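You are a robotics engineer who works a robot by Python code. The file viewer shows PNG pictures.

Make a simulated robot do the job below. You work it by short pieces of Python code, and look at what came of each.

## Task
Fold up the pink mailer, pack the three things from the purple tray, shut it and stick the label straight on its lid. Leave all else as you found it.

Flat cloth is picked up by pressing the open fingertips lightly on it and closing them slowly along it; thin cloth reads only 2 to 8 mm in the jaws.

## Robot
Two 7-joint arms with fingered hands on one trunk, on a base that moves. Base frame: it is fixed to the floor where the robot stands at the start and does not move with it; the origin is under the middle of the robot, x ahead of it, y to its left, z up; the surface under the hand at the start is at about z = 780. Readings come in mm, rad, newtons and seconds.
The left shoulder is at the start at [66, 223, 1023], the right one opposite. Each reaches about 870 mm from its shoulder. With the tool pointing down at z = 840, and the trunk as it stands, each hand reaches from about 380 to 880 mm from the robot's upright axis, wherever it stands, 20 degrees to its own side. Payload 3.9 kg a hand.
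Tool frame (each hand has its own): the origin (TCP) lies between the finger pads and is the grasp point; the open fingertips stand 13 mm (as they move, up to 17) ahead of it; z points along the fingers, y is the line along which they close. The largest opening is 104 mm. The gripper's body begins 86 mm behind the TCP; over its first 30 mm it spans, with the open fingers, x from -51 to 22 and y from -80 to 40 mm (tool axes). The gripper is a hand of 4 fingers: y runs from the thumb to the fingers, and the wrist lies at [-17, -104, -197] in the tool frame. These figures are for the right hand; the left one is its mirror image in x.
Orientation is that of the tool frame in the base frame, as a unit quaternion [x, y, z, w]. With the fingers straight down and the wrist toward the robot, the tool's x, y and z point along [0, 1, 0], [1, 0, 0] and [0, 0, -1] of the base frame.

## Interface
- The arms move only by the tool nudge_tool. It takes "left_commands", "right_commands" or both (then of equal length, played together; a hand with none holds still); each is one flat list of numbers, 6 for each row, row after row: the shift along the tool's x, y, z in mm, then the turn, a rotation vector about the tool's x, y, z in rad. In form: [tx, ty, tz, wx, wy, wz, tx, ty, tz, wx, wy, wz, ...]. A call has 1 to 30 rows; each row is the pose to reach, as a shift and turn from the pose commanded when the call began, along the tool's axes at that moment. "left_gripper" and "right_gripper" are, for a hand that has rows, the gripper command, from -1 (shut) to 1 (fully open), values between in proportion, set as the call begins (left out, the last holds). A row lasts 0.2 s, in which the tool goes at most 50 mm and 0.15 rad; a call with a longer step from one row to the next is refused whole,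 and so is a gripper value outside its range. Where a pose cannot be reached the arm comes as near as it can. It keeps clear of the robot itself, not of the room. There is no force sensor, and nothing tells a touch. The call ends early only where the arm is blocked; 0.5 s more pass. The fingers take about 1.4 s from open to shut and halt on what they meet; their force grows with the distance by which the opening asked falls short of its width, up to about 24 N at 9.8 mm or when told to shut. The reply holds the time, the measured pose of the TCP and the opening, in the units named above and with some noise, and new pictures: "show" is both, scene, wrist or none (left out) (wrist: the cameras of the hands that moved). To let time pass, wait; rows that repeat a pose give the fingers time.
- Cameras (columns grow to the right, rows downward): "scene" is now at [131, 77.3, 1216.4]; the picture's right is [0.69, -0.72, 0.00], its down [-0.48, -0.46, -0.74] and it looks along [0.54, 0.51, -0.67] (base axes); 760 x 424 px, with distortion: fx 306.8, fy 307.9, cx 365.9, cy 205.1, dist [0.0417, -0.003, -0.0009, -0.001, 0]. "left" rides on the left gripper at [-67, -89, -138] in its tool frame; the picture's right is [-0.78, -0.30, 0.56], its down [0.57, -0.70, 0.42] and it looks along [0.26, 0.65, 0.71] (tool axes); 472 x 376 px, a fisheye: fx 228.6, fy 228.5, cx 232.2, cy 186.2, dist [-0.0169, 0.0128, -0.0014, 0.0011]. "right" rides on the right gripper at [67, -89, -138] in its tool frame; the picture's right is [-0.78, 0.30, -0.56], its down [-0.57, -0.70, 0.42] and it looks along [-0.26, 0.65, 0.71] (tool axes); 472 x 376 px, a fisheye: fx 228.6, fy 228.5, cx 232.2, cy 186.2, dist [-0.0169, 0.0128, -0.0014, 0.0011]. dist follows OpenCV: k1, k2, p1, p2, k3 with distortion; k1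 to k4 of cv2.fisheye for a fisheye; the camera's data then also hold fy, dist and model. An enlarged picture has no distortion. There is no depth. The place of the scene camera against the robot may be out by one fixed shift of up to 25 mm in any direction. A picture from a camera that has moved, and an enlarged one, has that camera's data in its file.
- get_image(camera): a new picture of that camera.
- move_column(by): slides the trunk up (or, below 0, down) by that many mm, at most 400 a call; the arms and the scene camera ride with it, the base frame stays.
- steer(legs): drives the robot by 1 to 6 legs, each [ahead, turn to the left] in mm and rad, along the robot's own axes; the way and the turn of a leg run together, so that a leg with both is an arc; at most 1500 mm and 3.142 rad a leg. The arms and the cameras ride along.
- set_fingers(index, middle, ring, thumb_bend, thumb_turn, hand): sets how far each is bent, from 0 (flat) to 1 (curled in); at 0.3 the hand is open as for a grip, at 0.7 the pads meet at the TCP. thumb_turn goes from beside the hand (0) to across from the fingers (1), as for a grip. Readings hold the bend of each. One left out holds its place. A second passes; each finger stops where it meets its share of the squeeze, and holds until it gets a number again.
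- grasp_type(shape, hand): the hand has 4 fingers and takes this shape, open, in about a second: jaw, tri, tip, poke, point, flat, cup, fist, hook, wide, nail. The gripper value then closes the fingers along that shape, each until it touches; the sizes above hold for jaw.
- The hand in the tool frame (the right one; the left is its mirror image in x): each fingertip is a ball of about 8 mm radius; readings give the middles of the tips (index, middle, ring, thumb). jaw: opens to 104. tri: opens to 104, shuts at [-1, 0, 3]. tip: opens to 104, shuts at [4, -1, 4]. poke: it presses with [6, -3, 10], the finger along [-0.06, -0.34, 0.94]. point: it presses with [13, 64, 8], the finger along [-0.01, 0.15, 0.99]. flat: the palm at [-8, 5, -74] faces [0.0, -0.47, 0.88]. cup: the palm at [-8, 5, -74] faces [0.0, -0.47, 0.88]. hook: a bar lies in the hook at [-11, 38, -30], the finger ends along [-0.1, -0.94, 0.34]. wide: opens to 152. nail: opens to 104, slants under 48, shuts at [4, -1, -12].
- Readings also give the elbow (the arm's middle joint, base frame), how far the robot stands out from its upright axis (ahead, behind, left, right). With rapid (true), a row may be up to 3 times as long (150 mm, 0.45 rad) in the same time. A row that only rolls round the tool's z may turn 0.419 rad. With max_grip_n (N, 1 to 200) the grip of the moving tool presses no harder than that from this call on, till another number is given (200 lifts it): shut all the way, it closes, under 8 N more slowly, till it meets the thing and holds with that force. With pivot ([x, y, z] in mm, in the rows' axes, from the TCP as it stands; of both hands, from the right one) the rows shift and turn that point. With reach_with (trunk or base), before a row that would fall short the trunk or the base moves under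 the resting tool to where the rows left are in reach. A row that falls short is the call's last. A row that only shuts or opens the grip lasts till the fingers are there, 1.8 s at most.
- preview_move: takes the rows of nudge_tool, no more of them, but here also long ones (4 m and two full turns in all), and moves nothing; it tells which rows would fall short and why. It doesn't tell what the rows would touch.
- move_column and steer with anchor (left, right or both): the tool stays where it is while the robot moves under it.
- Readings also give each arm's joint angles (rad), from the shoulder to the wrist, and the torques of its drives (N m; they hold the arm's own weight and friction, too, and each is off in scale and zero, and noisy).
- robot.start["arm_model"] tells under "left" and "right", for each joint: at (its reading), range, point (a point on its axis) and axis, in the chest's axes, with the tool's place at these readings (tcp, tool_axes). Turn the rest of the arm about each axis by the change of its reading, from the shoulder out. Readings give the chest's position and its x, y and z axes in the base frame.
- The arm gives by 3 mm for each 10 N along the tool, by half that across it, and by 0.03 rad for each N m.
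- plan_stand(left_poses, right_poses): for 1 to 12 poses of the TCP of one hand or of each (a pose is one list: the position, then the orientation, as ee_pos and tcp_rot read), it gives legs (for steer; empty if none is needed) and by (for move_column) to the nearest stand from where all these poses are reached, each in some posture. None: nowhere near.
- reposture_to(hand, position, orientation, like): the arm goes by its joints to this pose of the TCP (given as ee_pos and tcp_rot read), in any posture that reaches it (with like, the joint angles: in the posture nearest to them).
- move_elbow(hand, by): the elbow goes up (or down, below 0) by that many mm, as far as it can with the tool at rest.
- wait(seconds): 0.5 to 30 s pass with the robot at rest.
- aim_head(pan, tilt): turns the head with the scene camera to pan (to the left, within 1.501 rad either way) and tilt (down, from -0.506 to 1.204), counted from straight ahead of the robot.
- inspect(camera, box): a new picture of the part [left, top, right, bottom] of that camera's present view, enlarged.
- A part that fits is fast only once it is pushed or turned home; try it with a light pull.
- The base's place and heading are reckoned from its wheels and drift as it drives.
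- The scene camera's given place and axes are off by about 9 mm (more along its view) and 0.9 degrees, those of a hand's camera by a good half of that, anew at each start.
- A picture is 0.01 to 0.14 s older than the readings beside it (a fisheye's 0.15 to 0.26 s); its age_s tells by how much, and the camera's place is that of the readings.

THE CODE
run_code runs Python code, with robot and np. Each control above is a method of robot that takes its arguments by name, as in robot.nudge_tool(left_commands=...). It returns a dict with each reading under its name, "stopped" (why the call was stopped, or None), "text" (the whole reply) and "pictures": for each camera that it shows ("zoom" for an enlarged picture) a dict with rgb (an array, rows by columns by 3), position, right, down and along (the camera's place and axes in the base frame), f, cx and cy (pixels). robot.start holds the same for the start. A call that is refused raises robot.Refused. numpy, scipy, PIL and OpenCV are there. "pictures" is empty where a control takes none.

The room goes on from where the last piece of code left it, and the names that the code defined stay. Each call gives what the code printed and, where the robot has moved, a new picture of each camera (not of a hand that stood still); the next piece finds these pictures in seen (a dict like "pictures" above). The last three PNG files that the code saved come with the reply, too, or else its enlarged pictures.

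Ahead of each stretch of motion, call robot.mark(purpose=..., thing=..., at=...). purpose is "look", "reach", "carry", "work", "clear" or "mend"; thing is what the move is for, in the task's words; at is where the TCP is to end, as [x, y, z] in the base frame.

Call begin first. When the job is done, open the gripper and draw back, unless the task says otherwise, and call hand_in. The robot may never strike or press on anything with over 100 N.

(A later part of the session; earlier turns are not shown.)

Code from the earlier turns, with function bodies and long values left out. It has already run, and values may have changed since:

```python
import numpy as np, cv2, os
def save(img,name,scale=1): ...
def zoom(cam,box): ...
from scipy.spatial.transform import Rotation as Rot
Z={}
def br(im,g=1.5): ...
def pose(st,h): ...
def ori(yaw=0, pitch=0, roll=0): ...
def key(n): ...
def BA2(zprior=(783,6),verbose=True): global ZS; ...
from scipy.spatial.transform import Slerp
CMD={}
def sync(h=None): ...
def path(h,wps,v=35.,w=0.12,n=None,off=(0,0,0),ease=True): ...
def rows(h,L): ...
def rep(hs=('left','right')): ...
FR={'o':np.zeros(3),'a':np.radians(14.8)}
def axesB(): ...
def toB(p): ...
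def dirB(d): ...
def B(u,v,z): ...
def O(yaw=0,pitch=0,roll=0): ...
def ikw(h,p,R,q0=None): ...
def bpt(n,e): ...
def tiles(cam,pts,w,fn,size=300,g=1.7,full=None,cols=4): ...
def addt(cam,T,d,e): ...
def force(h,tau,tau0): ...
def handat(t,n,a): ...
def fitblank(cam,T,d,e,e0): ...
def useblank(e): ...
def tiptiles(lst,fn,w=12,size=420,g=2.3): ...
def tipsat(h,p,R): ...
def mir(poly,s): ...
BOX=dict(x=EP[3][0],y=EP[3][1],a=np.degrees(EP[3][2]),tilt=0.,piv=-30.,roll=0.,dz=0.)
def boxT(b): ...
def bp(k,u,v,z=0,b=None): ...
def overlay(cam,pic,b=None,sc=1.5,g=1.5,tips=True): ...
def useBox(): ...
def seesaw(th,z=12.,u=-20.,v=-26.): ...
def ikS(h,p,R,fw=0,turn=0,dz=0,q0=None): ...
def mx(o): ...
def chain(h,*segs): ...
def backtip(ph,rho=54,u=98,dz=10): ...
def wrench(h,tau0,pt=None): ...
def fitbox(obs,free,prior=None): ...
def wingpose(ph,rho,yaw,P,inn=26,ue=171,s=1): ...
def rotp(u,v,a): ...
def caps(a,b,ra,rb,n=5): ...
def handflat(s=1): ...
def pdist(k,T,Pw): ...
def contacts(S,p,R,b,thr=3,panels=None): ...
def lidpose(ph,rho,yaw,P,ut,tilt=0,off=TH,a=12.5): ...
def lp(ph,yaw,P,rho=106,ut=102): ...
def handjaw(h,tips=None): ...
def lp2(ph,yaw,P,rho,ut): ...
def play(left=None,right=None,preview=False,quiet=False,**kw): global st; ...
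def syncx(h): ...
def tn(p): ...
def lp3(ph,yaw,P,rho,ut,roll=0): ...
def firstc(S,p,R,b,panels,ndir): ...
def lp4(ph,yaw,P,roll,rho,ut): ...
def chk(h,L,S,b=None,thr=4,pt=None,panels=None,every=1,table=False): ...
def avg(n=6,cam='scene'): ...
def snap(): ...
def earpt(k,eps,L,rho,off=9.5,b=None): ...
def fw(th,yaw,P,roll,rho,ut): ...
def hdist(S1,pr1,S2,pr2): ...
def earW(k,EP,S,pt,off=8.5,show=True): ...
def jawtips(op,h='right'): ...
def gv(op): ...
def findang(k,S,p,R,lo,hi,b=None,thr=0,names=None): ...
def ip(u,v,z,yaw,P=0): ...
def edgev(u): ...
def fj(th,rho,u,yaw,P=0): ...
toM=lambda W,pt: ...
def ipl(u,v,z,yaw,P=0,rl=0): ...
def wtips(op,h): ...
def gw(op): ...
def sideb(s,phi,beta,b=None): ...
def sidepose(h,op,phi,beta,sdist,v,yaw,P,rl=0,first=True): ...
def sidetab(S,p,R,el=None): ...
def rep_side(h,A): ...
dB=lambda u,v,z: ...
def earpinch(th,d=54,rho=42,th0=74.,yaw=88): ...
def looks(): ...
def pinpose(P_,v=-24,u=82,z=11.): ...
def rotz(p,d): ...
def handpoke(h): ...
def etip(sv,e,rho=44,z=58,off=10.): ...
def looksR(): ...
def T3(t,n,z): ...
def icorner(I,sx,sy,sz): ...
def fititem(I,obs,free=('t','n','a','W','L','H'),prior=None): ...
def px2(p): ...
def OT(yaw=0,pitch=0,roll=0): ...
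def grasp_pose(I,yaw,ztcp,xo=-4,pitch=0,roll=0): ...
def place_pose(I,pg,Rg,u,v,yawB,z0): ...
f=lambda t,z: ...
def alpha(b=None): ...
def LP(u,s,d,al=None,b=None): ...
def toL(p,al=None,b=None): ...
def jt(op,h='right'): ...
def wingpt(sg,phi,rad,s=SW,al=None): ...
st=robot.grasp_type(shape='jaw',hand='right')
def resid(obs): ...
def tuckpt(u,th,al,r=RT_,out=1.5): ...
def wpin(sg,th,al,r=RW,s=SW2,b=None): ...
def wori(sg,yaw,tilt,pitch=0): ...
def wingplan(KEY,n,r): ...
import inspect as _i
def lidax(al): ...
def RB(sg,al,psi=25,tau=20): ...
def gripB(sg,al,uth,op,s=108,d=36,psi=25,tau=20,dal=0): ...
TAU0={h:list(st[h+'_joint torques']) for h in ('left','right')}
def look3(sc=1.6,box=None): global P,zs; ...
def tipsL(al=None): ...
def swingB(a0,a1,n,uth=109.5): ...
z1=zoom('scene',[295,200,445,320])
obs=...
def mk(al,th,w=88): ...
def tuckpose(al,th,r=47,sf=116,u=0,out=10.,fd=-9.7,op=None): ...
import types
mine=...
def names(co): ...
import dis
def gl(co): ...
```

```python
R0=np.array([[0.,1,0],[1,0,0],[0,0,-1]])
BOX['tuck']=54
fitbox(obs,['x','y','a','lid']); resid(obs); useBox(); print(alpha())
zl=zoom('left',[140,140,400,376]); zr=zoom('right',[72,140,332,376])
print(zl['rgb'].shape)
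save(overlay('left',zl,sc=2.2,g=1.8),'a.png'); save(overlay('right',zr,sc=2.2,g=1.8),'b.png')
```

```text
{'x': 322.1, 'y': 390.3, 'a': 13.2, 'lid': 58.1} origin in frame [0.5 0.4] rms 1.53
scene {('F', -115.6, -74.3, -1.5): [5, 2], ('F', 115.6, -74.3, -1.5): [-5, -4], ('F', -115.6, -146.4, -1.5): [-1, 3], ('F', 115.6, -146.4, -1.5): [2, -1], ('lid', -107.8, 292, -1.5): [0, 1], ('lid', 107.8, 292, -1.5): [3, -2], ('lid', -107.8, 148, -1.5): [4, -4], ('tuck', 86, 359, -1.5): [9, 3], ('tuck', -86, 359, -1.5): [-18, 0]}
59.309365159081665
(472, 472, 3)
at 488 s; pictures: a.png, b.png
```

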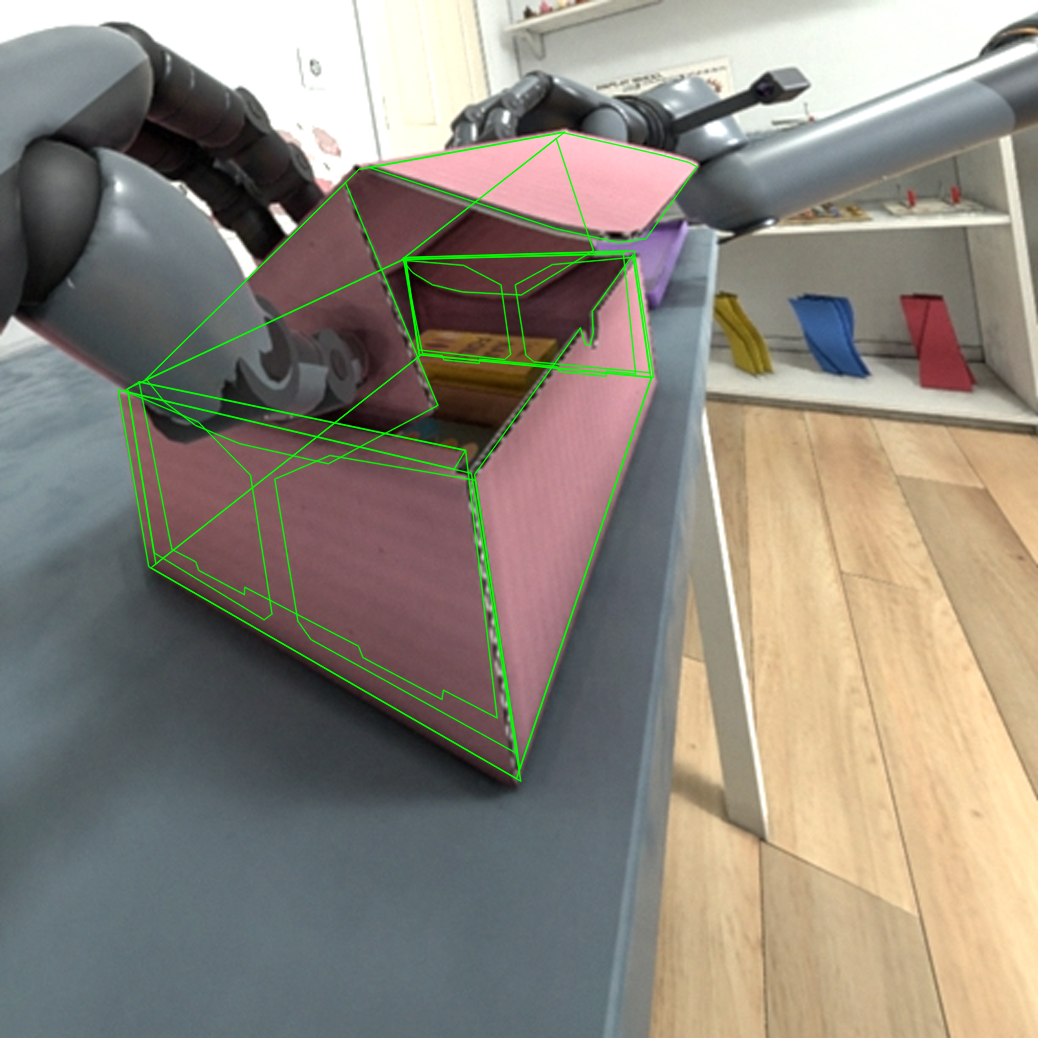

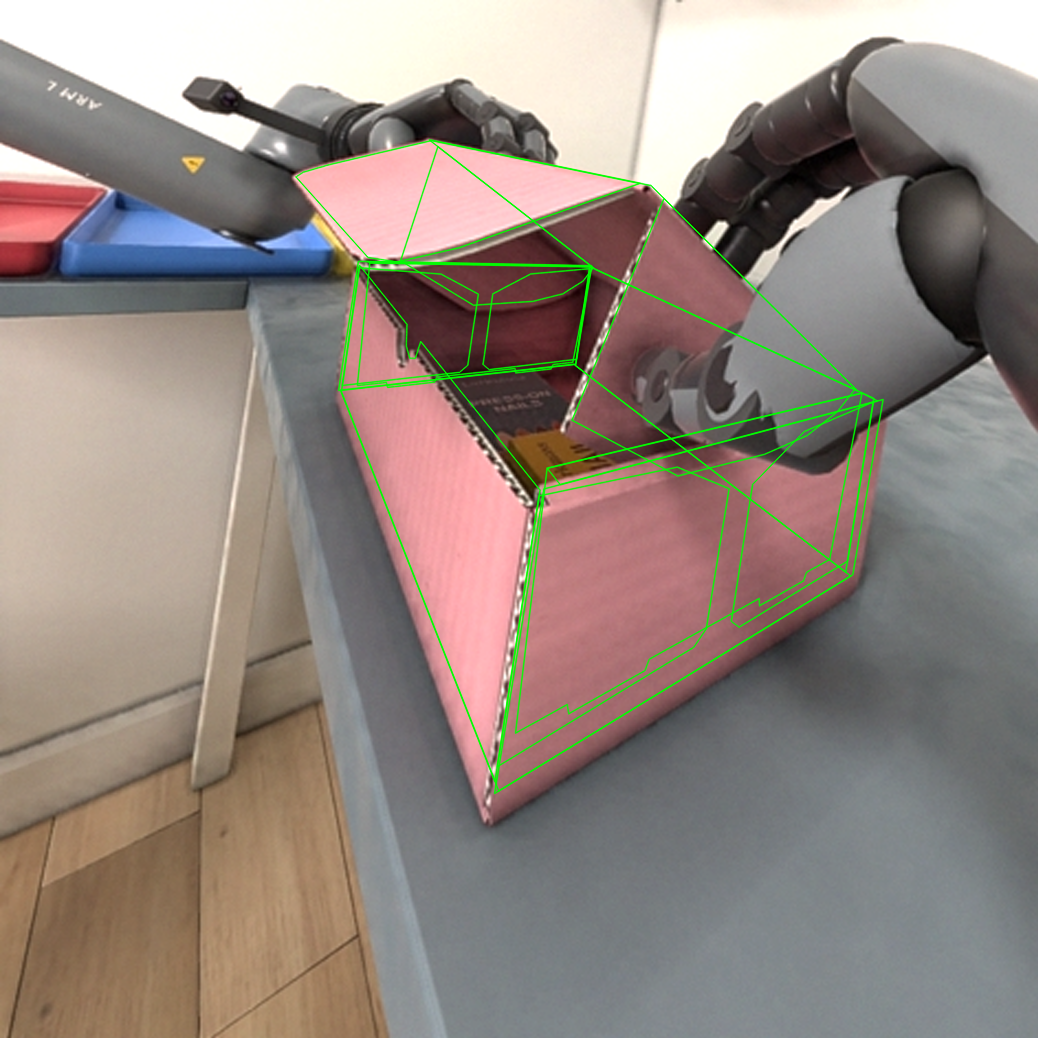

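```python
fitbox([('scene',z1,2,{k:v for k,v in obs[0][3].items() if k[0]!='tuck'})],['x','y','a','lid']); useBox(); print(alpha())
for al,th in [(56,53),(56,70),(56,85),(56,100),(56,110),(62,109),(68,108)]:
    p,R,op,pit=tuckpose(al,th); q,e,er,el=ikw('right',p,R)
    c=contacts(handjaw('right',jt(op)),p,R,mk(al,th),6)
    print(al,th,np.round(toB(p)),op,round(pit),'e',round(e,1),np.round(q,2),np.round(toB(el)),'wr',np.round(toB(p+R@np.array([-17,-104,-197.]))),{k:v[0] for k,v in c.items()},'tip',np.round(toB(tuckpt(0,th,al,67))[1:]))
for yaw,tilt in [(12,35),(0,35),(5,45),(20,35)]:
    R=wori(-1,yaw,tilt); T=jt(100,'left'); p=B(-20,75.8+1.5+9,55)-R@T[3]; q,e,er,el=ikw('left',p,R)
    c=contacts(handjaw('left',T),p,R,mk(56,53),15)
    print(yaw,tilt,np.round(toB(p)),'e',round(e,1),np.round(q,2),np.round(toB(el)),{k:v[0] for k,v in c.items()})
```

```text
{'x': 321.6, 'y': 390.4, 'a': 13.1, 'lid': 58.1} origin in frame [-0.2 -0.4] rms 0.9
59.24696208716773
56 53 [  0. -56. 154.] 60.0 0 e 0.0 [ 1.41  0.66 -1.51  1.94  0.78 -1.42  1.77] [ 360. -217.  400.] wr [  17. -161.  350.] {('index', 'lid'): -1.2, ('middle', 'lid'): -1.7, ('ring', 'lid'): 1.6, ('thumb', 'tuck'): -2.5} tip [-110.  137.]
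56 70 [  0. -55. 147.] 57.0 -11 e 0.0 [ 1.18  0.6  -1.42  1.96  0.39 -1.55  1.74] [ 364. -230.  332.] wr [  17. -194.  321.] {('index', 'lid'): -1.4, ('middle', 'lid'): -1.8, ('ring', 'lid'): 1.1, ('thumb', 'tuck'): -2.5} tip [-102.  119.]
56 85 [ -0. -52. 142.] 53.0 -21 e 0.0 [ 0.71  0.37 -1.13  1.87 -0.19 -1.58  1.38] [ 341. -304.  203.] wr [  17. -219.  290.] {('index', 'lid'): -1.6, ('middle', 'lid'): -1.9, ('ring', 'lid'): 0.4, ('thumb', 'tuck'): -2.5} tip [-90. 106.]
56 100 [ -0. -48. 137.] 48.0 -30 e 0.0 [ 0.42  0.19 -0.99  1.78 -0.64 -1.38  1.22] [ 312. -379.  145.] wr [  17. -238.  254.] {('index', 'lid'): -1.8, ('middle', 'lid'): -2.0, ('ring', 'lid'): -0.3, ('thumb', 'tuck'): -2.5} tip [-75.  97.]
56 110 [  0. -45. 135.] 44.5 -37 e 0.0 [ 0.35  0.17 -0.99  1.73 -0.83 -1.27  1.28] [ 311. -399.  136.] wr [  17. -247.  228.] {('index', 'lid'): -1.6, ('middle', 'lid'): -1.7, ('ring', 'lid'): -0.4, ('thumb', 'tuck'): -2.5} tip [-64.  92.]
62 109 [  0. -51. 122.] 45.0 -43 e 0.0 [ 0.28  0.16 -0.99  1.68 -1.01 -1.18  1.37] [ 313. -420.  128.] wr [  17. -261.  197.] {('index', 'lid'): -1.5, ('middle', 'lid'): -1.6, ('ring', 'lid'): -0.3, ('thumb', 'tuck'): -2.5} tip [-66.  78.]
68 108 [ -0. -55. 109.] 45.0 -48 e 0.0 [ 0.22  0.16 -0.99  1.62 -1.19 -1.11  1.5 ] [ 315. -435.  123.] wr [  17. -271.  164.] {('index', 'lid'): -1.9, ('middle', 'lid'): -2.0, ('ring', 'lid'): -0.6, ('thumb', 'F'): 4.6, ('thumb', 'tuck'): -2.5} tip [-67.  64.]
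12 35 [-33. 143.  56.] e 0.0 [ 1.03  0.7  -1.49  1.09  0.84  0.07  1.75] [-279. -298.  302.] {('thumb', 'Bk'): -4.4, ('thumb', 'lid'): -3.3, ('palm', 'oL'): 13.1, ('palm', 'tL'): 12.9, ('flange', 'Bk'): 9.6, ('flange', 'lid'): 1.4, ('flange', 'eBL'): 9.2, ('flange', 'oL'): 6.2, ('flange', 'tL'): 4.6, ('flange', 'iL'): 10.3, ('flange', 'wL'): 1.2}
0 35 [-21. 145.  56.] e 0.0 [ 1.12  0.52 -1.74  0.64  0.38  0.53  2.31] [-229. -276.  298.] {('thumb', 'Bk'): 0.6, ('thumb', 'lid'): 3.0, ('flange', 'Bk'): 11.3, ('flange', 'lid'): 13.1, ('flange', 'eBL'): 12.0, ('flange', 'oL'): 8.8, ('flange', 'tL'): 8.8, ('flange', 'iL'): 14.3, ('flange', 'wL'): 13.6}
5 45 [-26. 144.  56.] e 0.0 [ 1.28  0.66 -1.91  1.02  0.78  0.17  1.99] [-255. -268.  352.] {('thumb', 'Bk'): -0.1, ('thumb', 'lid'): 1.5}
20 35 [-41. 141.  56.] e 0.0 [ 0.74  0.61 -0.98  1.2   0.62 -0.23  1.58] [-276. -338.  237.] {('thumb', 'Bk'): -8.4, ('thumb', 'lid'): -7.5, ('palm', 'lid'): 11.4, ('palm', 'wL'): 10.7, ('palm', 'Bk'): 11.2, ('palm', 'eBL'): 11.1, ('palm', 'oL'): 8.2, ('palm', 'tL'): 7.7, ('palm', 'iL'): 14.1, ('flange', 'Bk'): 13.3, ('flange', 'lid'): -7.6, ('flange', 'eBL'): 9.0, ('flange', 'oL'): 4.6, ('flange', 'tL'): 2.8, ('flange', 'iL'): 8.0, ('flange', 'wL'): -8.3, ('wrist', 'lid'): 1.6, ('wrist', 'tuck'): 12.8, ('wrist', 'wL'): -0.6}
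at 488 s; pictures: none, as the robot has not moved
```

```python
from scipy.optimize import brentq
OPT=50
def tuck2(al,th,r=47,u=0,out=10.,fd=-11.,op=OPT):
    t=tuckpt(u,th,al,r,out); T=jt(op)
    def fe(pit):
        R=O(0,pit); return toL(t+R@(T[1]-T[3]),al)[2]-fd
    pit=brentq(fe,-70,25); R=O(0,pit); return (t-R@T[3],R)
ALh=58.5
for al,th in [(ALh,54),(ALh,80),(ALh,110),(68,108)]:
    p,R=tuck2(al,th); print(al,th,np.round(toB(p)),np.round(dirB(R[:,2]),2),[np.round(toL(p+R@t,al)).tolist() for t in jt(OPT)],{k:v[0] for k,v in contacts(handjaw('right',jt(OPT)),p,R,mk(al,th),6).items()})
eu,es,ed=lidax(59)
pl,Rl=CMD['left']; pr,Rr=CMD['right']
Lf=path('left',[(pl-8.5*eu-1.5*ed,Rl)],n=3)
tg=tuck2(ALh,54,out=13,fd=-10.5)
S_=Slerp([0,1],Rot.from_matrix([Rr,tg[1]]))
Rt_=chain('right',([(pr+8.5*eu-1.5*ed,Rr)],dict(n=3)),
  ([(B(128,-22,130),S_(0.08).as_matrix()),(B(122,-36,160),S_(0.33).as_matrix()),(B(75,-52,180),S_(0.68).as_matrix()),(B(15,-55,174),S_(0.97).as_matrix()),(tg[0]+dB(0,0,6),tg[1]),tg],dict(v=24,w=0.11)))
chk('right',Rt_,handjaw('right',jt(OPT)),b=mk(59,54,90),thr=7)
chk('left',Lf,handjaw('left',st['left_fingertips']),b=mk(59,54,90),thr=7)
play(left=Lf,right=Rt_,preview=True)
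```

```text
58.5 54 [ -0. -65. 152.] [-0.    0.18 -0.98] [[-9.0, 129.0, -11.0], [11.0, 129.0, -11.0], [32.0, 132.0, -14.0], [-0.0, 180.0, 32.0]] {('index', 'lid'): -0.1, ('middle', 'lid'): -0.5, ('ring', 'lid'): 2.5, ('thumb', 'tuck'): -2.5}
58.5 80 [  0. -60. 141.] [-0.    0.45 -0.89] [[-9.0, 126.0, -11.0], [11.0, 125.0, -11.0], [32.0, 129.0, -13.0], [0.0, 162.0, 45.0]] {('index', 'lid'): -0.2, ('middle', 'lid'): -0.5, ('ring', 'lid'): 1.6, ('thumb', 'tuck'): -2.5}
58.5 110 [ -0. -42. 128.] [-0.    0.53 -0.85] [[-9.0, 106.0, -11.0], [11.0, 106.0, -11.0], [32.0, 109.0, -13.0], [-0.0, 137.0, 48.0]] {('index', 'lid'): -0.3, ('middle', 'lid'): -0.5, ('ring', 'lid'): 1.3, ('thumb', 'tuck'): -2.5}
68 108 [  0. -51. 109.] [ 0.    0.66 -0.75] [[-9.0, 108.0, -11.0], [11.0, 108.0, -11.0], [32.0, 111.0, -13.0], [-0.0, 139.0, 48.0]] {('index', 'lid'): -0.3, ('middle', 'lid'): -0.5, ('ring', 'lid'): 1.3, ('thumb', 'F'): 4.6, ('thumb', 'tuck'): -2.5}
0 [107 -23 118] e0 q4 1.44 el [ 468 -390  199] {'index-lid': 3.1, 'middle-lid': 3.8, 'ring-lid': 6.5, 'thumb-oR': 5.9, 'thumb-tR': 2.9, 'thumb-wR': -2.6}
1 [110 -22 119] e0 q4 1.47 el [ 477 -385  210] {'index-lid': 3.6, 'middle-lid': 4.3, 'ring-lid': 7.0, 'thumb-oR': 6.3, 'thumb-tR': 3.5, 'thumb-wR': 0.2}
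2 [112 -22 119] e0 q4 1.49 el [ 484 -381  219] {'index-lid': 4.1, 'middle-lid': 4.8, 'thumb-oR': 6.9, 'thumb-tR': 4.7, 'thumb-wR': 3.0}
3 [125 -22 126] e0 q4 1.59 el [ 503 -385  237] {}
4 [128 -22 135] e0 q4 1.70 el [ 516 -388  253] {}
5 [127 -26 143] e0 q4 1.82 el [ 526 -391  266] {}
6 [125 -31 153] e0 q4 1.94 el [ 533 -395  274] {}
7 [122 -36 160] e0 q4 2.04 el [ 537 -396  280] {}
8 [116 -41 167] e0 q4 2.12 el [ 536 -391  284] {}
9 [106 -45 173] e0 q4 2.19 el [ 528 -379  280] {'thumb-tuck': 6.9}
10 [ 92 -49 178] e0 q4 2.22 el [ 508 -366  261] {}
11 [ 78 -51 180] e0 q4 2.22 el [ 478 -352  237] {}
12 [ 63 -53 180] e0 q4 2.19 el [ 447 -334  225] {}
13 [ 47 -53 179] e0 q4 2.14 el [ 422 -307  235] {}
14 [ 31 -53 177] e0 q4 2.08 el [ 406 -272  270] {}
15 [ 17 -54 174] e0 q4 2.04 el [ 390 -238  332] {}
16 [  4 -62 167] e0 q4 2.02 el [ 372 -224  367] {}
17 [  0 -66 153] e0 q4 2.00 el [ 364 -222  366] {'index-lid': 0.5, 'middle-lid': 0.1, 'ring-lid': 3.2, 'thumb-tuck': 1.6}
0 [-104  -18  120] e0 q4 1.14 el [-343 -406  239] {'index-lid': 0.3, 'middle-lid': 0.9, 'ring-lid': 3.3, 'ring-wL': 6.9, 'thumb-wL': -9.0}
1 [-106  -18  120] e0 q4 1.16 el [-350 -402  250] {'index-lid': 0.8, 'middle-lid': 1.4, 'ring-lid': 3.8, 'ring-wL': 6.9, 'thumb-wL': -6.1}
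2 [-109  -18  120] e0 q4 1.16 el [-354 -400  257] {'index-lid': 1.3, 'middle-lid': 1.9, 'ring-lid': 4.4, 'thumb-wL': -3.3}
18 rows; every row is in reach
at 488 s; pictures: scene
```

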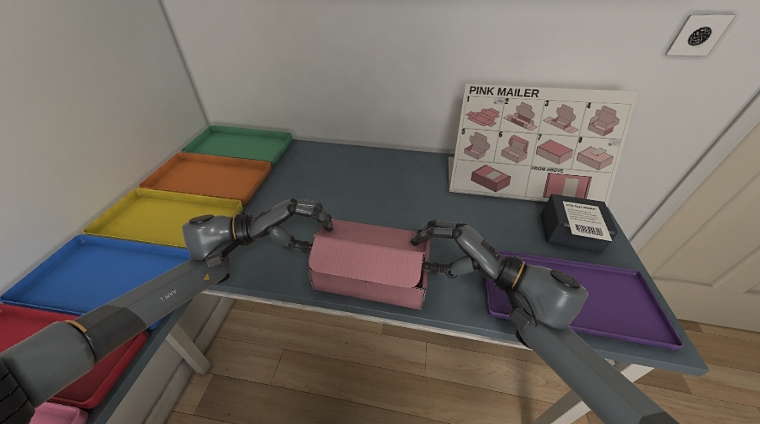

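```python
Lf=path('left',[(pl-12*eu-0.5*ed,Rl)],n=3); Ra=path('right',[(pr+10*eu-1.5*ed,Rr)],n=3)
robot.mark(purpose='clear',thing="the mailer's lid wings",at=[float(x) for x in Ra[-1][0]])
play(left=Lf,right=Ra,quiet=True)
tg=tuck2(ALh,54,out=14,fd=-11.5)
Rt_=path('right',[(B(130,-22,131),S_(0.08).as_matrix()),(B(124,-36,163),S_(0.33).as_matrix()),(B(75,-53,183),S_(0.68).as_matrix()),(B(15,-59,176),S_(0.97).as_matrix()),(tg[0]+dB(0,0,6),tg[1]),tg],v=24,w=0.11)
robot.mark(purpose='reach',thing="the mailer's tuck flap",at=[float(x) for x in tg[0]])
r=play(right=Rt_,right_gripper=gv(OPT))
BOX['wL']=BOX['wR']=89
TAU0['right']=list(st['right_joint torques'])
tipsL()
look3()
```

```text
rows 15 took 3.4
right tcp [ -0.3 -65.1 153.5] meas-cmd [-0.3  0.8 -0.9] rot [-0.002 -0.004 -0.005] gap 49.3 elbow [ 351. -214.  437.] q [ 1.56  0.66 -1.7   2.03  0.68 -1.4   1.99]
   tips [[-10.1, -32.4, 154.4], [10.8, -31.0, 154.9], [31.9, -32.8, 158.4], [-0.4, -99.5, 145.8]] bend [0.51, 0.51, 0.51, 0.5, 1.0] tau [14.02, 3.94, 7.98, 0.09, -1.42, -0.24, 0.27]
left [[-96.7, 105.4, -11.8], [-103.4, 86.0, -12.3], [-113.0, 67.8, -14.6], [-120.6, 102.3, 35.7]] F [-0.8 -9.3 -0.3]
right [[-10.1, 130.2, -13.1], [10.8, 129.3, -14.2], [31.9, 132.6, -16.3], [-0.4, 183.4, 28.6]] F [0. 0. 0.]
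at 492 s; pictures: scene, right, left, b.png, c.png
```

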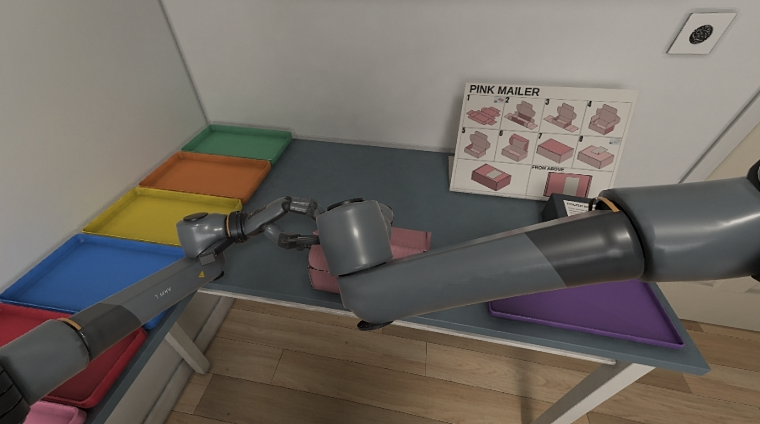

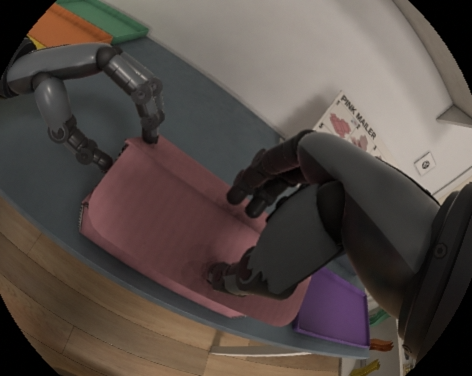

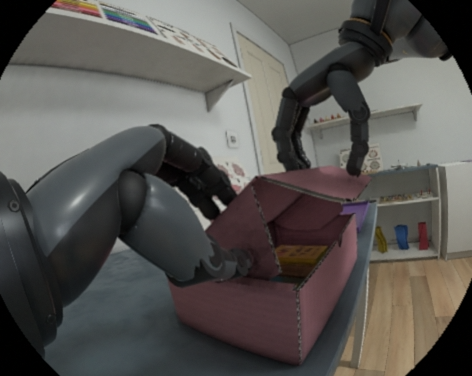

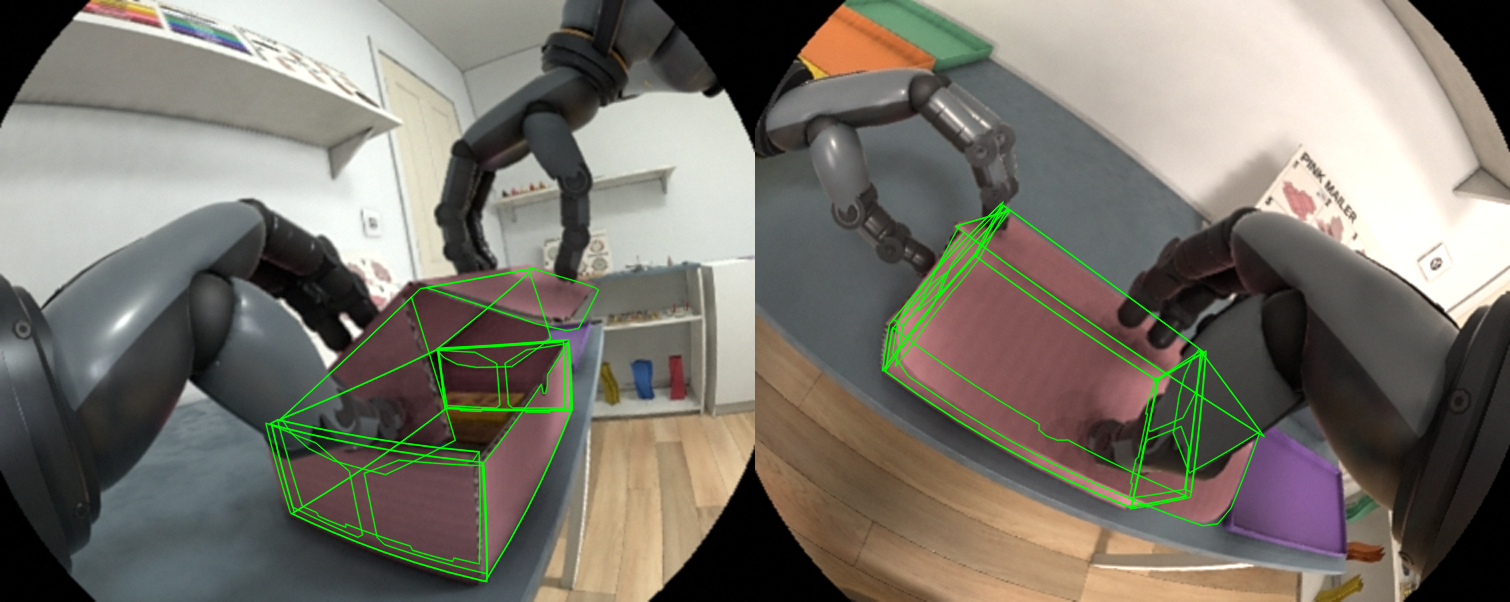

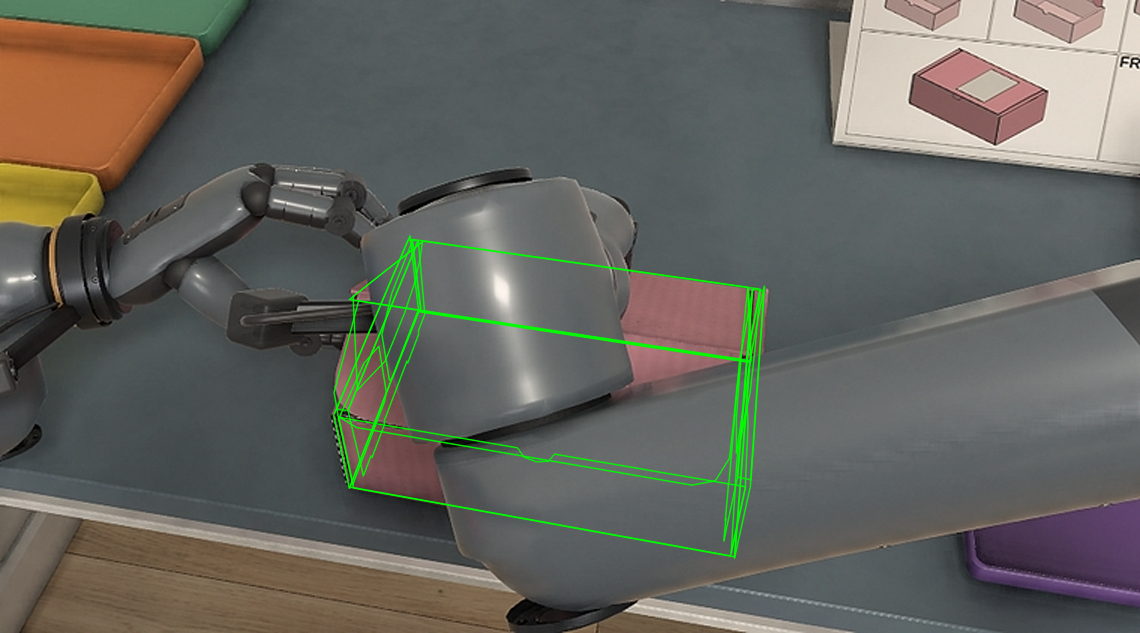

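```python
RS=wori(-1,2,45); TS=jt(100,'left'); pS=B(-14,75.3+1.5+9.5,58)-RS@TS[3]
pl,Rl=CMD['left']; S_=Slerp([0,1],Rot.from_matrix([Rl,RS]))
print(Rot.from_matrix(Rl.T@RS).magnitude())
Lf=path('left',[(B(-138,-14,132),S_(0.06).as_matrix()),(B(-140,45,138),S_(0.45).as_matrix()),(B(-105,120,112),S_(0.85).as_matrix()),(pS+dB(-22,8,14),RS),(pS,RS)],v=28,w=0.11)
chk('left',Lf[:3],handjaw('left',jt(60,'left')),b=mk(57,54,89),thr=9)
chk('left',Lf,handjaw('left',TS),b=mk(57,54,89),thr=9,table=True)
play(left=Lf,preview=True)
```

```text
1.0275571458674158
0 [-131  -16  129] e0 q4 1.15 el [-356 -409  248] {}
1 [-140  -13  133] e0 q4 1.20 el [-369 -409  267] {}
2 [-144   -5  135] e0 q4 1.25 el [-377 -407  284] {}
0 [-131  -16  129] e0 q4 1.15 el [-356 -409  248] {}
1 [-140  -13  133] e0 q4 1.20 el [-369 -409  267] {}
2 [-144   -5  135] e0 q4 1.25 el [-377 -407  284] {}
3 [-145   10  137] e0 q4 1.28 el [-380 -398  300] {}
4 [-143   28  138] e0 q4 1.28 el [-378 -386  314] {}
5 [-140   46  138] e0 q4 1.28 el [-375 -373  327] {}
6 [-134   65  135] e0 q4 1.26 el [-368 -358  340] {}
7 [-125   86  128] e0 q4 1.22 el [-355 -339  350] {}
8 [-114  106  119] e0 q4 1.16 el [-337 -319  359] {'thumb-lid': 5.5, 'thumb-wL': 5.8}
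9 [-103  122  111] e0 q4 1.11 el [-319 -301  367] {'thumb-lid': 5.2, 'thumb-wL': 8.4}
10 [-86 137 100] e0 q4 1.02 el [-296 -286  364] {'thumb-Bk': 9.0, 'thumb-lid': 6.2}
11 [-66 149  89] e0 q4 0.94 el [-273 -273  359] {'thumb-Bk': 7.5, 'thumb-lid': 7.7}
12 [-46 153  78] e0 q4 0.90 el [-255 -265  358] {}
13 [-31 150  68] e0 q4 0.93 el [-248 -262  357] {'thumb-Bk': 6.7, 'thumb-lid': 8.4}
14 [-17 145  59] e0 q4 0.97 el [-246 -262  356] {'thumb-Bk': 0.6, 'thumb-lid': 2.4}
15 rows; every row is in reach
at 492 s; pictures: scene
```

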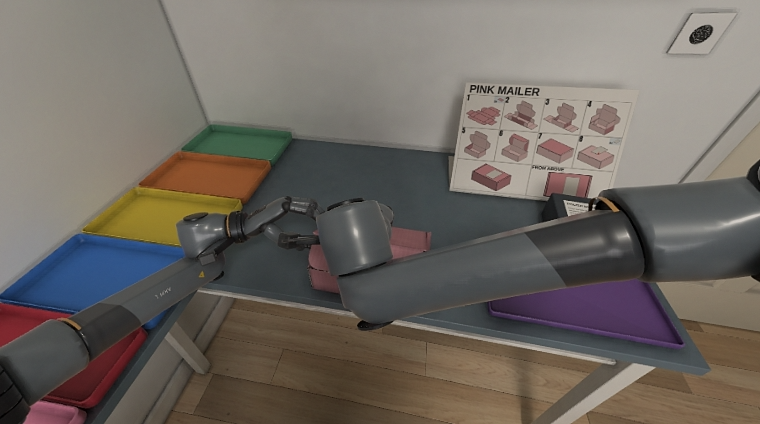

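```python
pS=B(-14,75.3+1.5+11.5,58)-RS@TS[3]
Lf=path('left',[(B(-138,-14,132),S_(0.06).as_matrix()),(B(-142,47,142),S_(0.45).as_matrix()),(B(-108,125,117),S_(0.85).as_matrix()),(pS+dB(-24,9,15),RS),(pS,RS)],v=28,w=0.11)
Ra=path('right',[tuck2(ALh,54,out=11,fd=-9.5)],n=1)
robot.mark(purpose='reach',thing="the mailer's back wall",at=[float(x) for x in pS])
r=play(left=Lf,right=Ra,left_gripper=gw(100))
TAU0['left']=list(st['left_joint torques'])
tipsL()
BOX['lid']=57.5+90-BOX['Bk']
look3()
```

```text
rows 15 took 3.6
left tcp [-16.9 144.8  58. ] meas-cmd [-0.  -1.7 -0.8] rot [ 0.002  0.    -0.   ] gap 101.6 elbow [-244. -282.  291.] q [ 1.06  0.57 -1.4   0.7  -0.46  0.41  2.78]
   tips [[-9.0, 202.6, 64.6], [-23.6, 202.8, 47.1], [-43.0, 201.9, 32.7], [-13.5, 88.2, 55.7]] bend [0.32, 0.31, 0.32, 0.34, 0.98] tau [21.23, 3.79, 4.31, 0.49, 0.75, -0.17, 0.01]
right tcp [  1.3 -63.4 151. ] meas-cmd [ 1.3  1.4 -0.5] rot [-0.003 -0.006 -0.005] gap 49.7 elbow [ 352. -215.  432.] q [ 1.56  0.66 -1.7   2.02  0.68 -1.4   1.98]
   tips [[-8.6, -30.7, 151.7], [12.3, -29.3, 152.3], [33.4, -31.1, 155.8], [1.1, -97.8, 143.5]] bend [0.51, 0.51, 0.51, 0.5, 1.0] tau [13.46, 3.77, 7.64, -0.03, -1.16, -0.08, 0.18]
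left [[-9.0, -117.7, -56.1], [-23.6, -126.8, -41.2], [-43.0, -133.4, -28.3], [-13.5, -23.9, 10.1]] F [0. 0. 0.]
right [[-8.6, 127.3, -11.7], [12.3, 126.4, -12.8], [33.4, 129.8, -14.9], [1.1, 180.8, 29.7]] F [-0.5  0.6 -1.5]
at 496 s; pictures: scene, left, b.png, c.png
```

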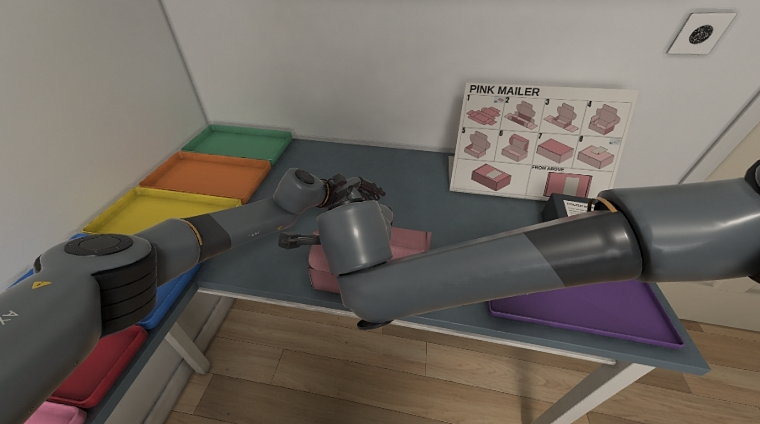

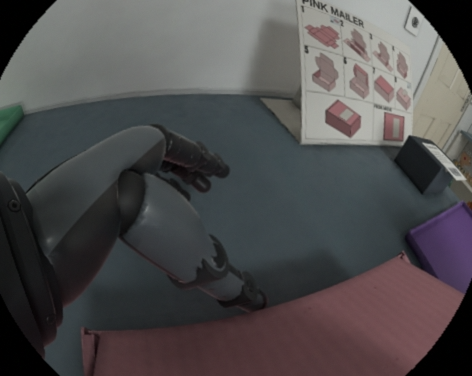

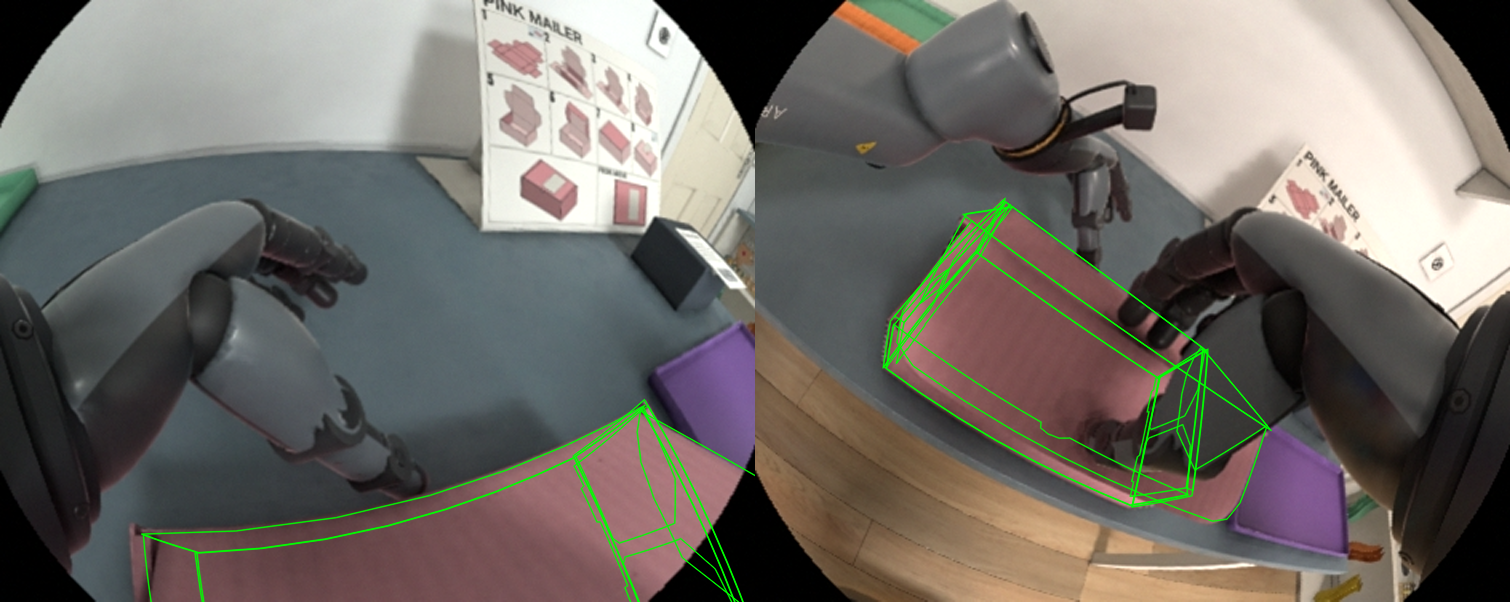

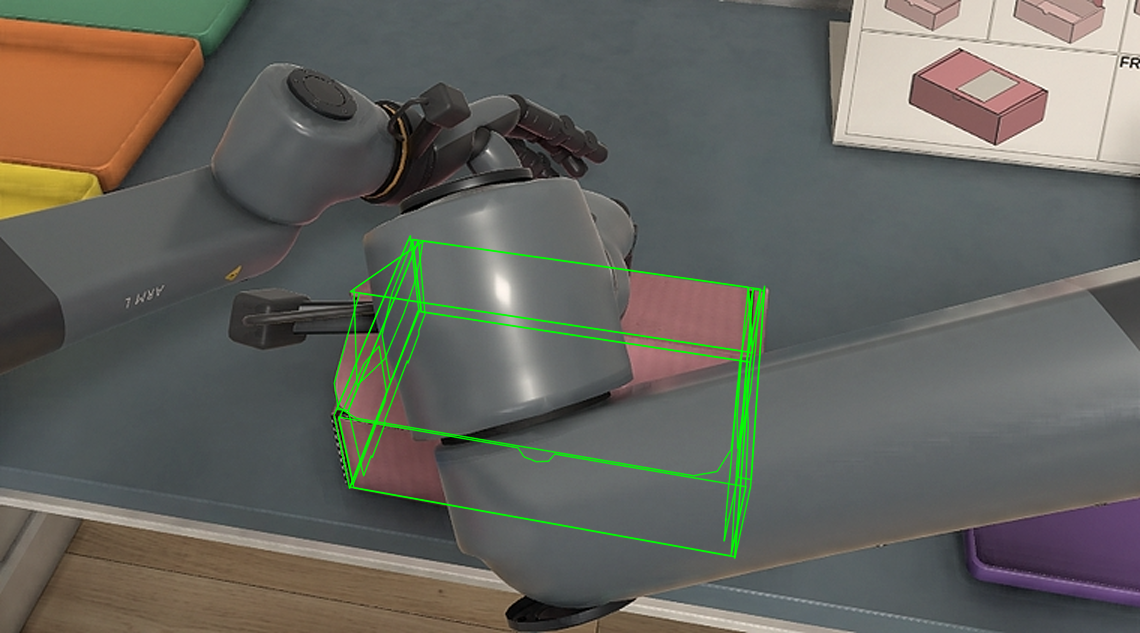

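```python
ths=np.linspace(54,92,8)[1:]
Ra=[tuck2(57.5,t,out=9.5,fd=-10.5,u=-8*(t-54)/56) for t in ths]
Lf=path('left',[(pS+dB(0,-3,0),RS)],n=2)
robot.mark(purpose='work',thing="the mailer's tuck flap",at=[float(x) for x in Ra[-1][0]])
r=play(left=Lf,right=Ra)
BOX['tuck']=90
tipsL()
look3()
zr=zoom('right',[40,100,300,330]); save(overlay('right',zr,sc=2.2,g=1.8),'a.png')
```

```text
rows 7 took 1.8
left tcp [-16.8 141.8  58.9] meas-cmd [ 0.1 -1.8  0.1] rot [-0.002  0.001 -0.   ] gap 94.4 elbow [-244. -284.  295.] q [ 1.04  0.58 -1.4   0.71 -0.46  0.4   2.78]
   tips [[-8.9, 199.6, 65.3], [-23.5, 199.8, 47.9], [-42.9, 198.8, 33.5], [-13.8, 84.4, 57.0]] bend [0.32, 0.31, 0.32, 0.35, 0.98] tau [20.09, 3.85, 4.07, 0.97, 0.58, 0.11, -0.1]
right tcp [ -4.6 -52.9 136.3] meas-cmd [ 0.8 -0.1 -0.8] rot [-0.006 -0.006 -0.003] gap 50.3 elbow [ 320. -212.  409.] q [ 1.51  0.54 -1.9   1.96  0.25 -1.56  2.21]
   tips [[-14.6, -22.6, 148.7], [6.3, -21.5, 149.7], [27.4, -24.3, 152.4], [-3.5, -82.2, 118.8]] bend [0.51, 0.51, 0.51, 0.5, 1.0] tau [13.68, 3.33, 6.82, -0.13, -1.21, -0.4, 0.29]
left [[-8.9, -113.0, -58.6], [-23.5, -122.5, -44.0], [-42.9, -129.4, -31.3], [-13.8, -20.3, 10.3]] F [-0.8 -3.1  0.3]
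right [[-14.6, 119.2, -9.5], [6.3, 118.8, -11.0], [27.4, 122.6, -11.7], [-3.5, 153.4, 47.7]] F [-0.4  0.6 -2. ]
at 498 s; pictures: scene, right, left, b.png, c.png, a.png
```

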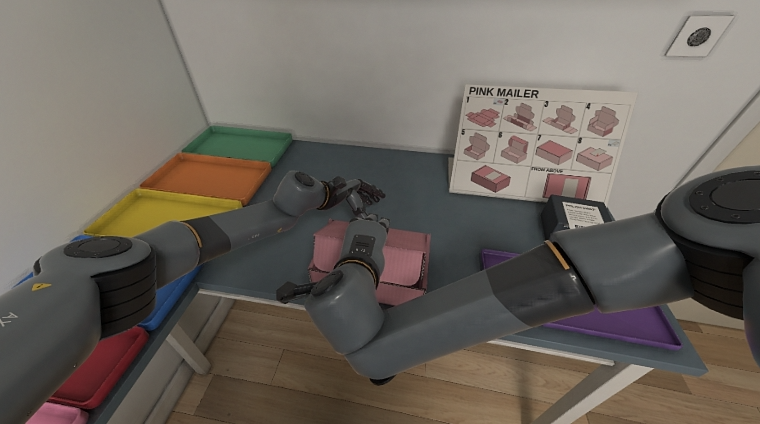

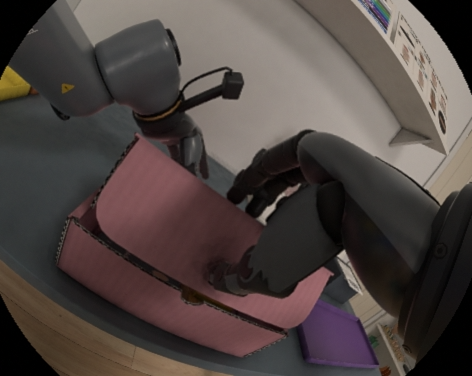

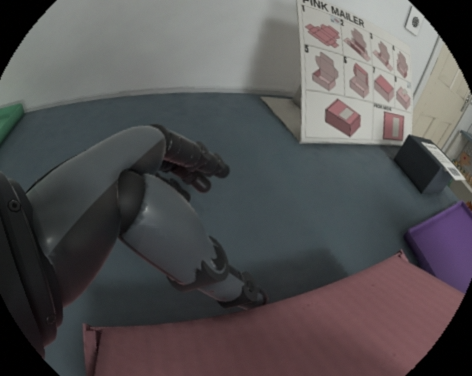

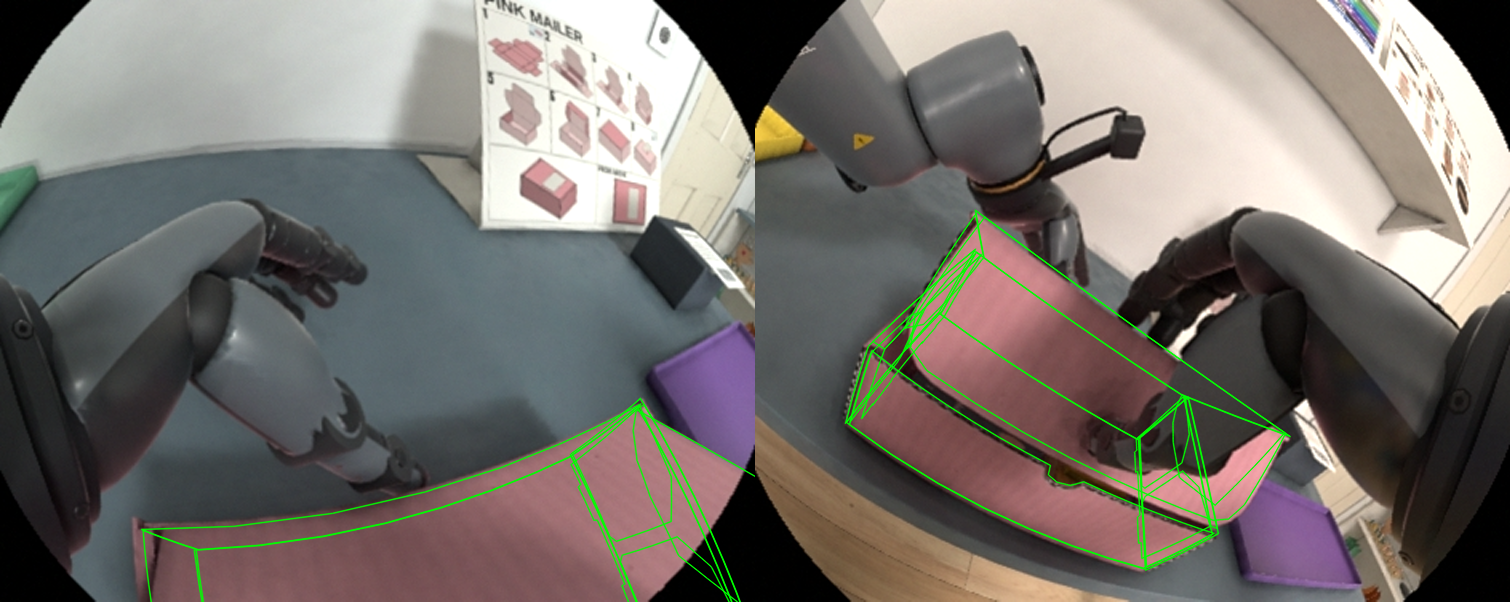

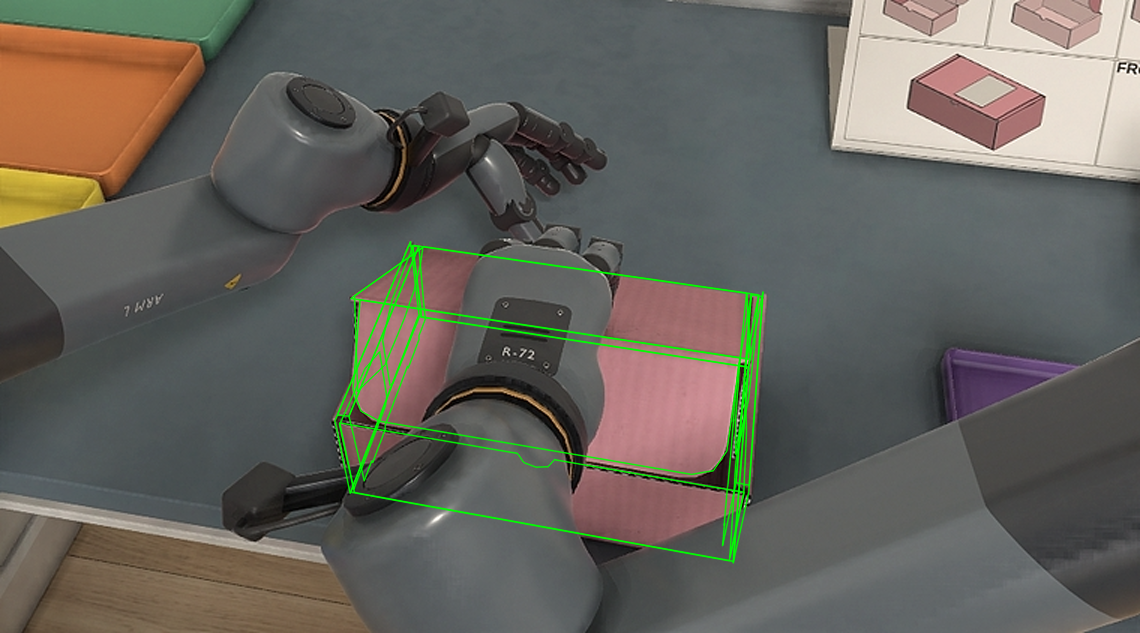

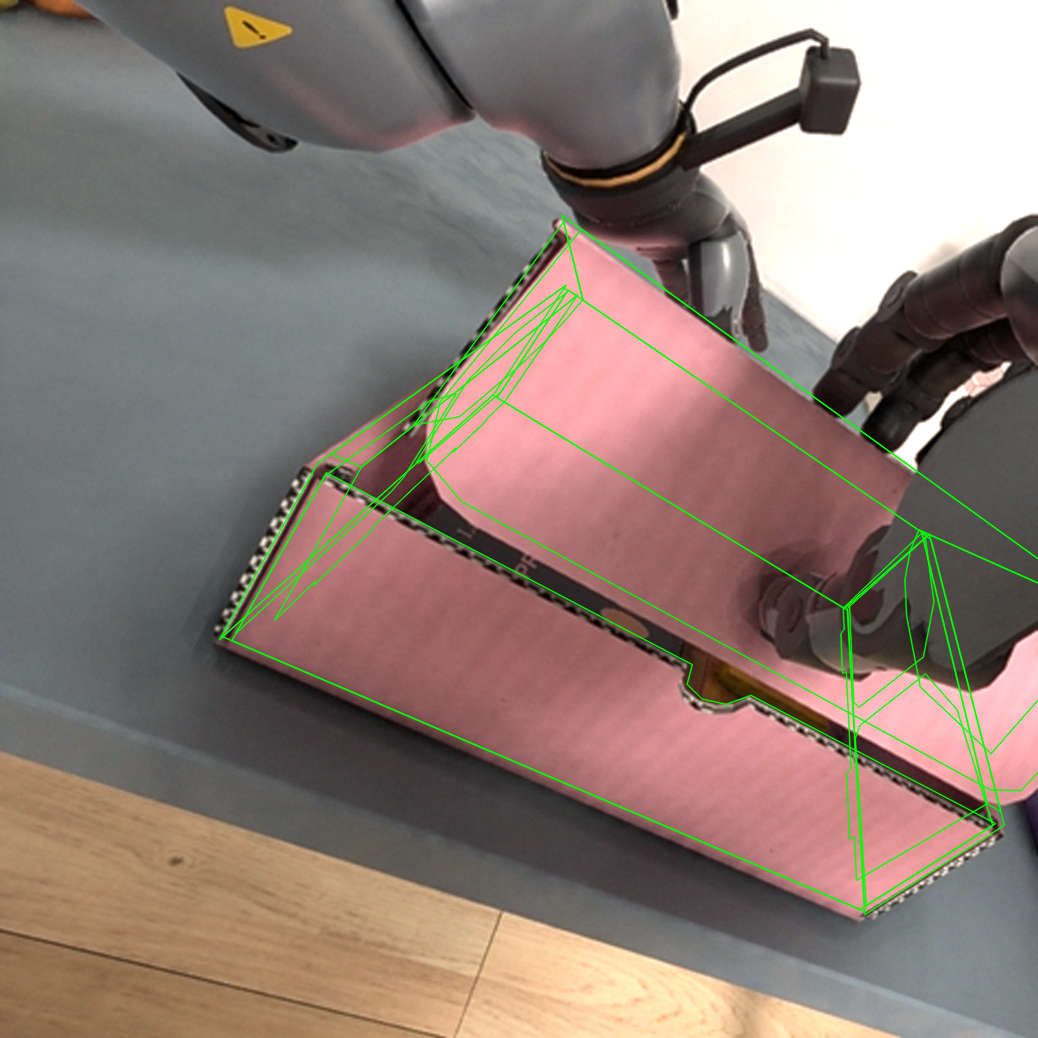

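```python
seq=[(57.7,97),(58,102),(58.7,106.5),(60,109.5),(62,110.5),(64,110),(66,109),(68,108)]
Ra=[tuck2(a,t,out=9.0,fd=-10.5+min(1.5,(a-57.5)*0.4),u=-5.5) for a,t in seq]
robot.mark(purpose='work',thing="the mailer's tuck flap",at=[float(x) for x in Ra[-1][0]])
r=play(right=Ra)
BOX['tuck']=106; BOX['lid']=67.5+90-BOX['Bk']
tipsL()
look3()
zr=zoom('right',[40,100,300,330]); save(overlay('right',zr,sc=2.2,g=1.8),'a.png')
```

```text
rows 8 took 2.2
right tcp [ -5.9 -49.7 106.9] meas-cmd [-0.4 -1.7 -0. ] rot [-0.005 -0.001 -0.003] gap 50.4 elbow [ 308. -210.  384.] q [ 1.46  0.44 -2.01  1.85  0.08 -1.63  2.32]
   tips [[-15.9, -21.6, 123.6], [5.0, -20.6, 124.7], [26.1, -23.8, 126.8], [-5.9, -73.9, 84.2]] bend [0.5, 0.51, 0.51, 0.51, 1.0] tau [13.54, 3.41, 6.04, -0.43, -0.96, -0.73, 0.29]
left [[-9.4, -120.4, -36.7], [-24.1, -127.3, -20.6], [-43.5, -131.9, -7.0], [-13.2, -22.6, 12.2]] F [-2.1 -4.9  1.9]
right [[-15.9, 105.2, -7.3], [5.0, 104.7, -8.7], [26.1, 108.5, -9.5], [-5.9, 138.4, 49.1]] F [ 0.5  0.7 -2.5]
at 503 s; pictures: scene, right, b.png, c.png, a.png
```

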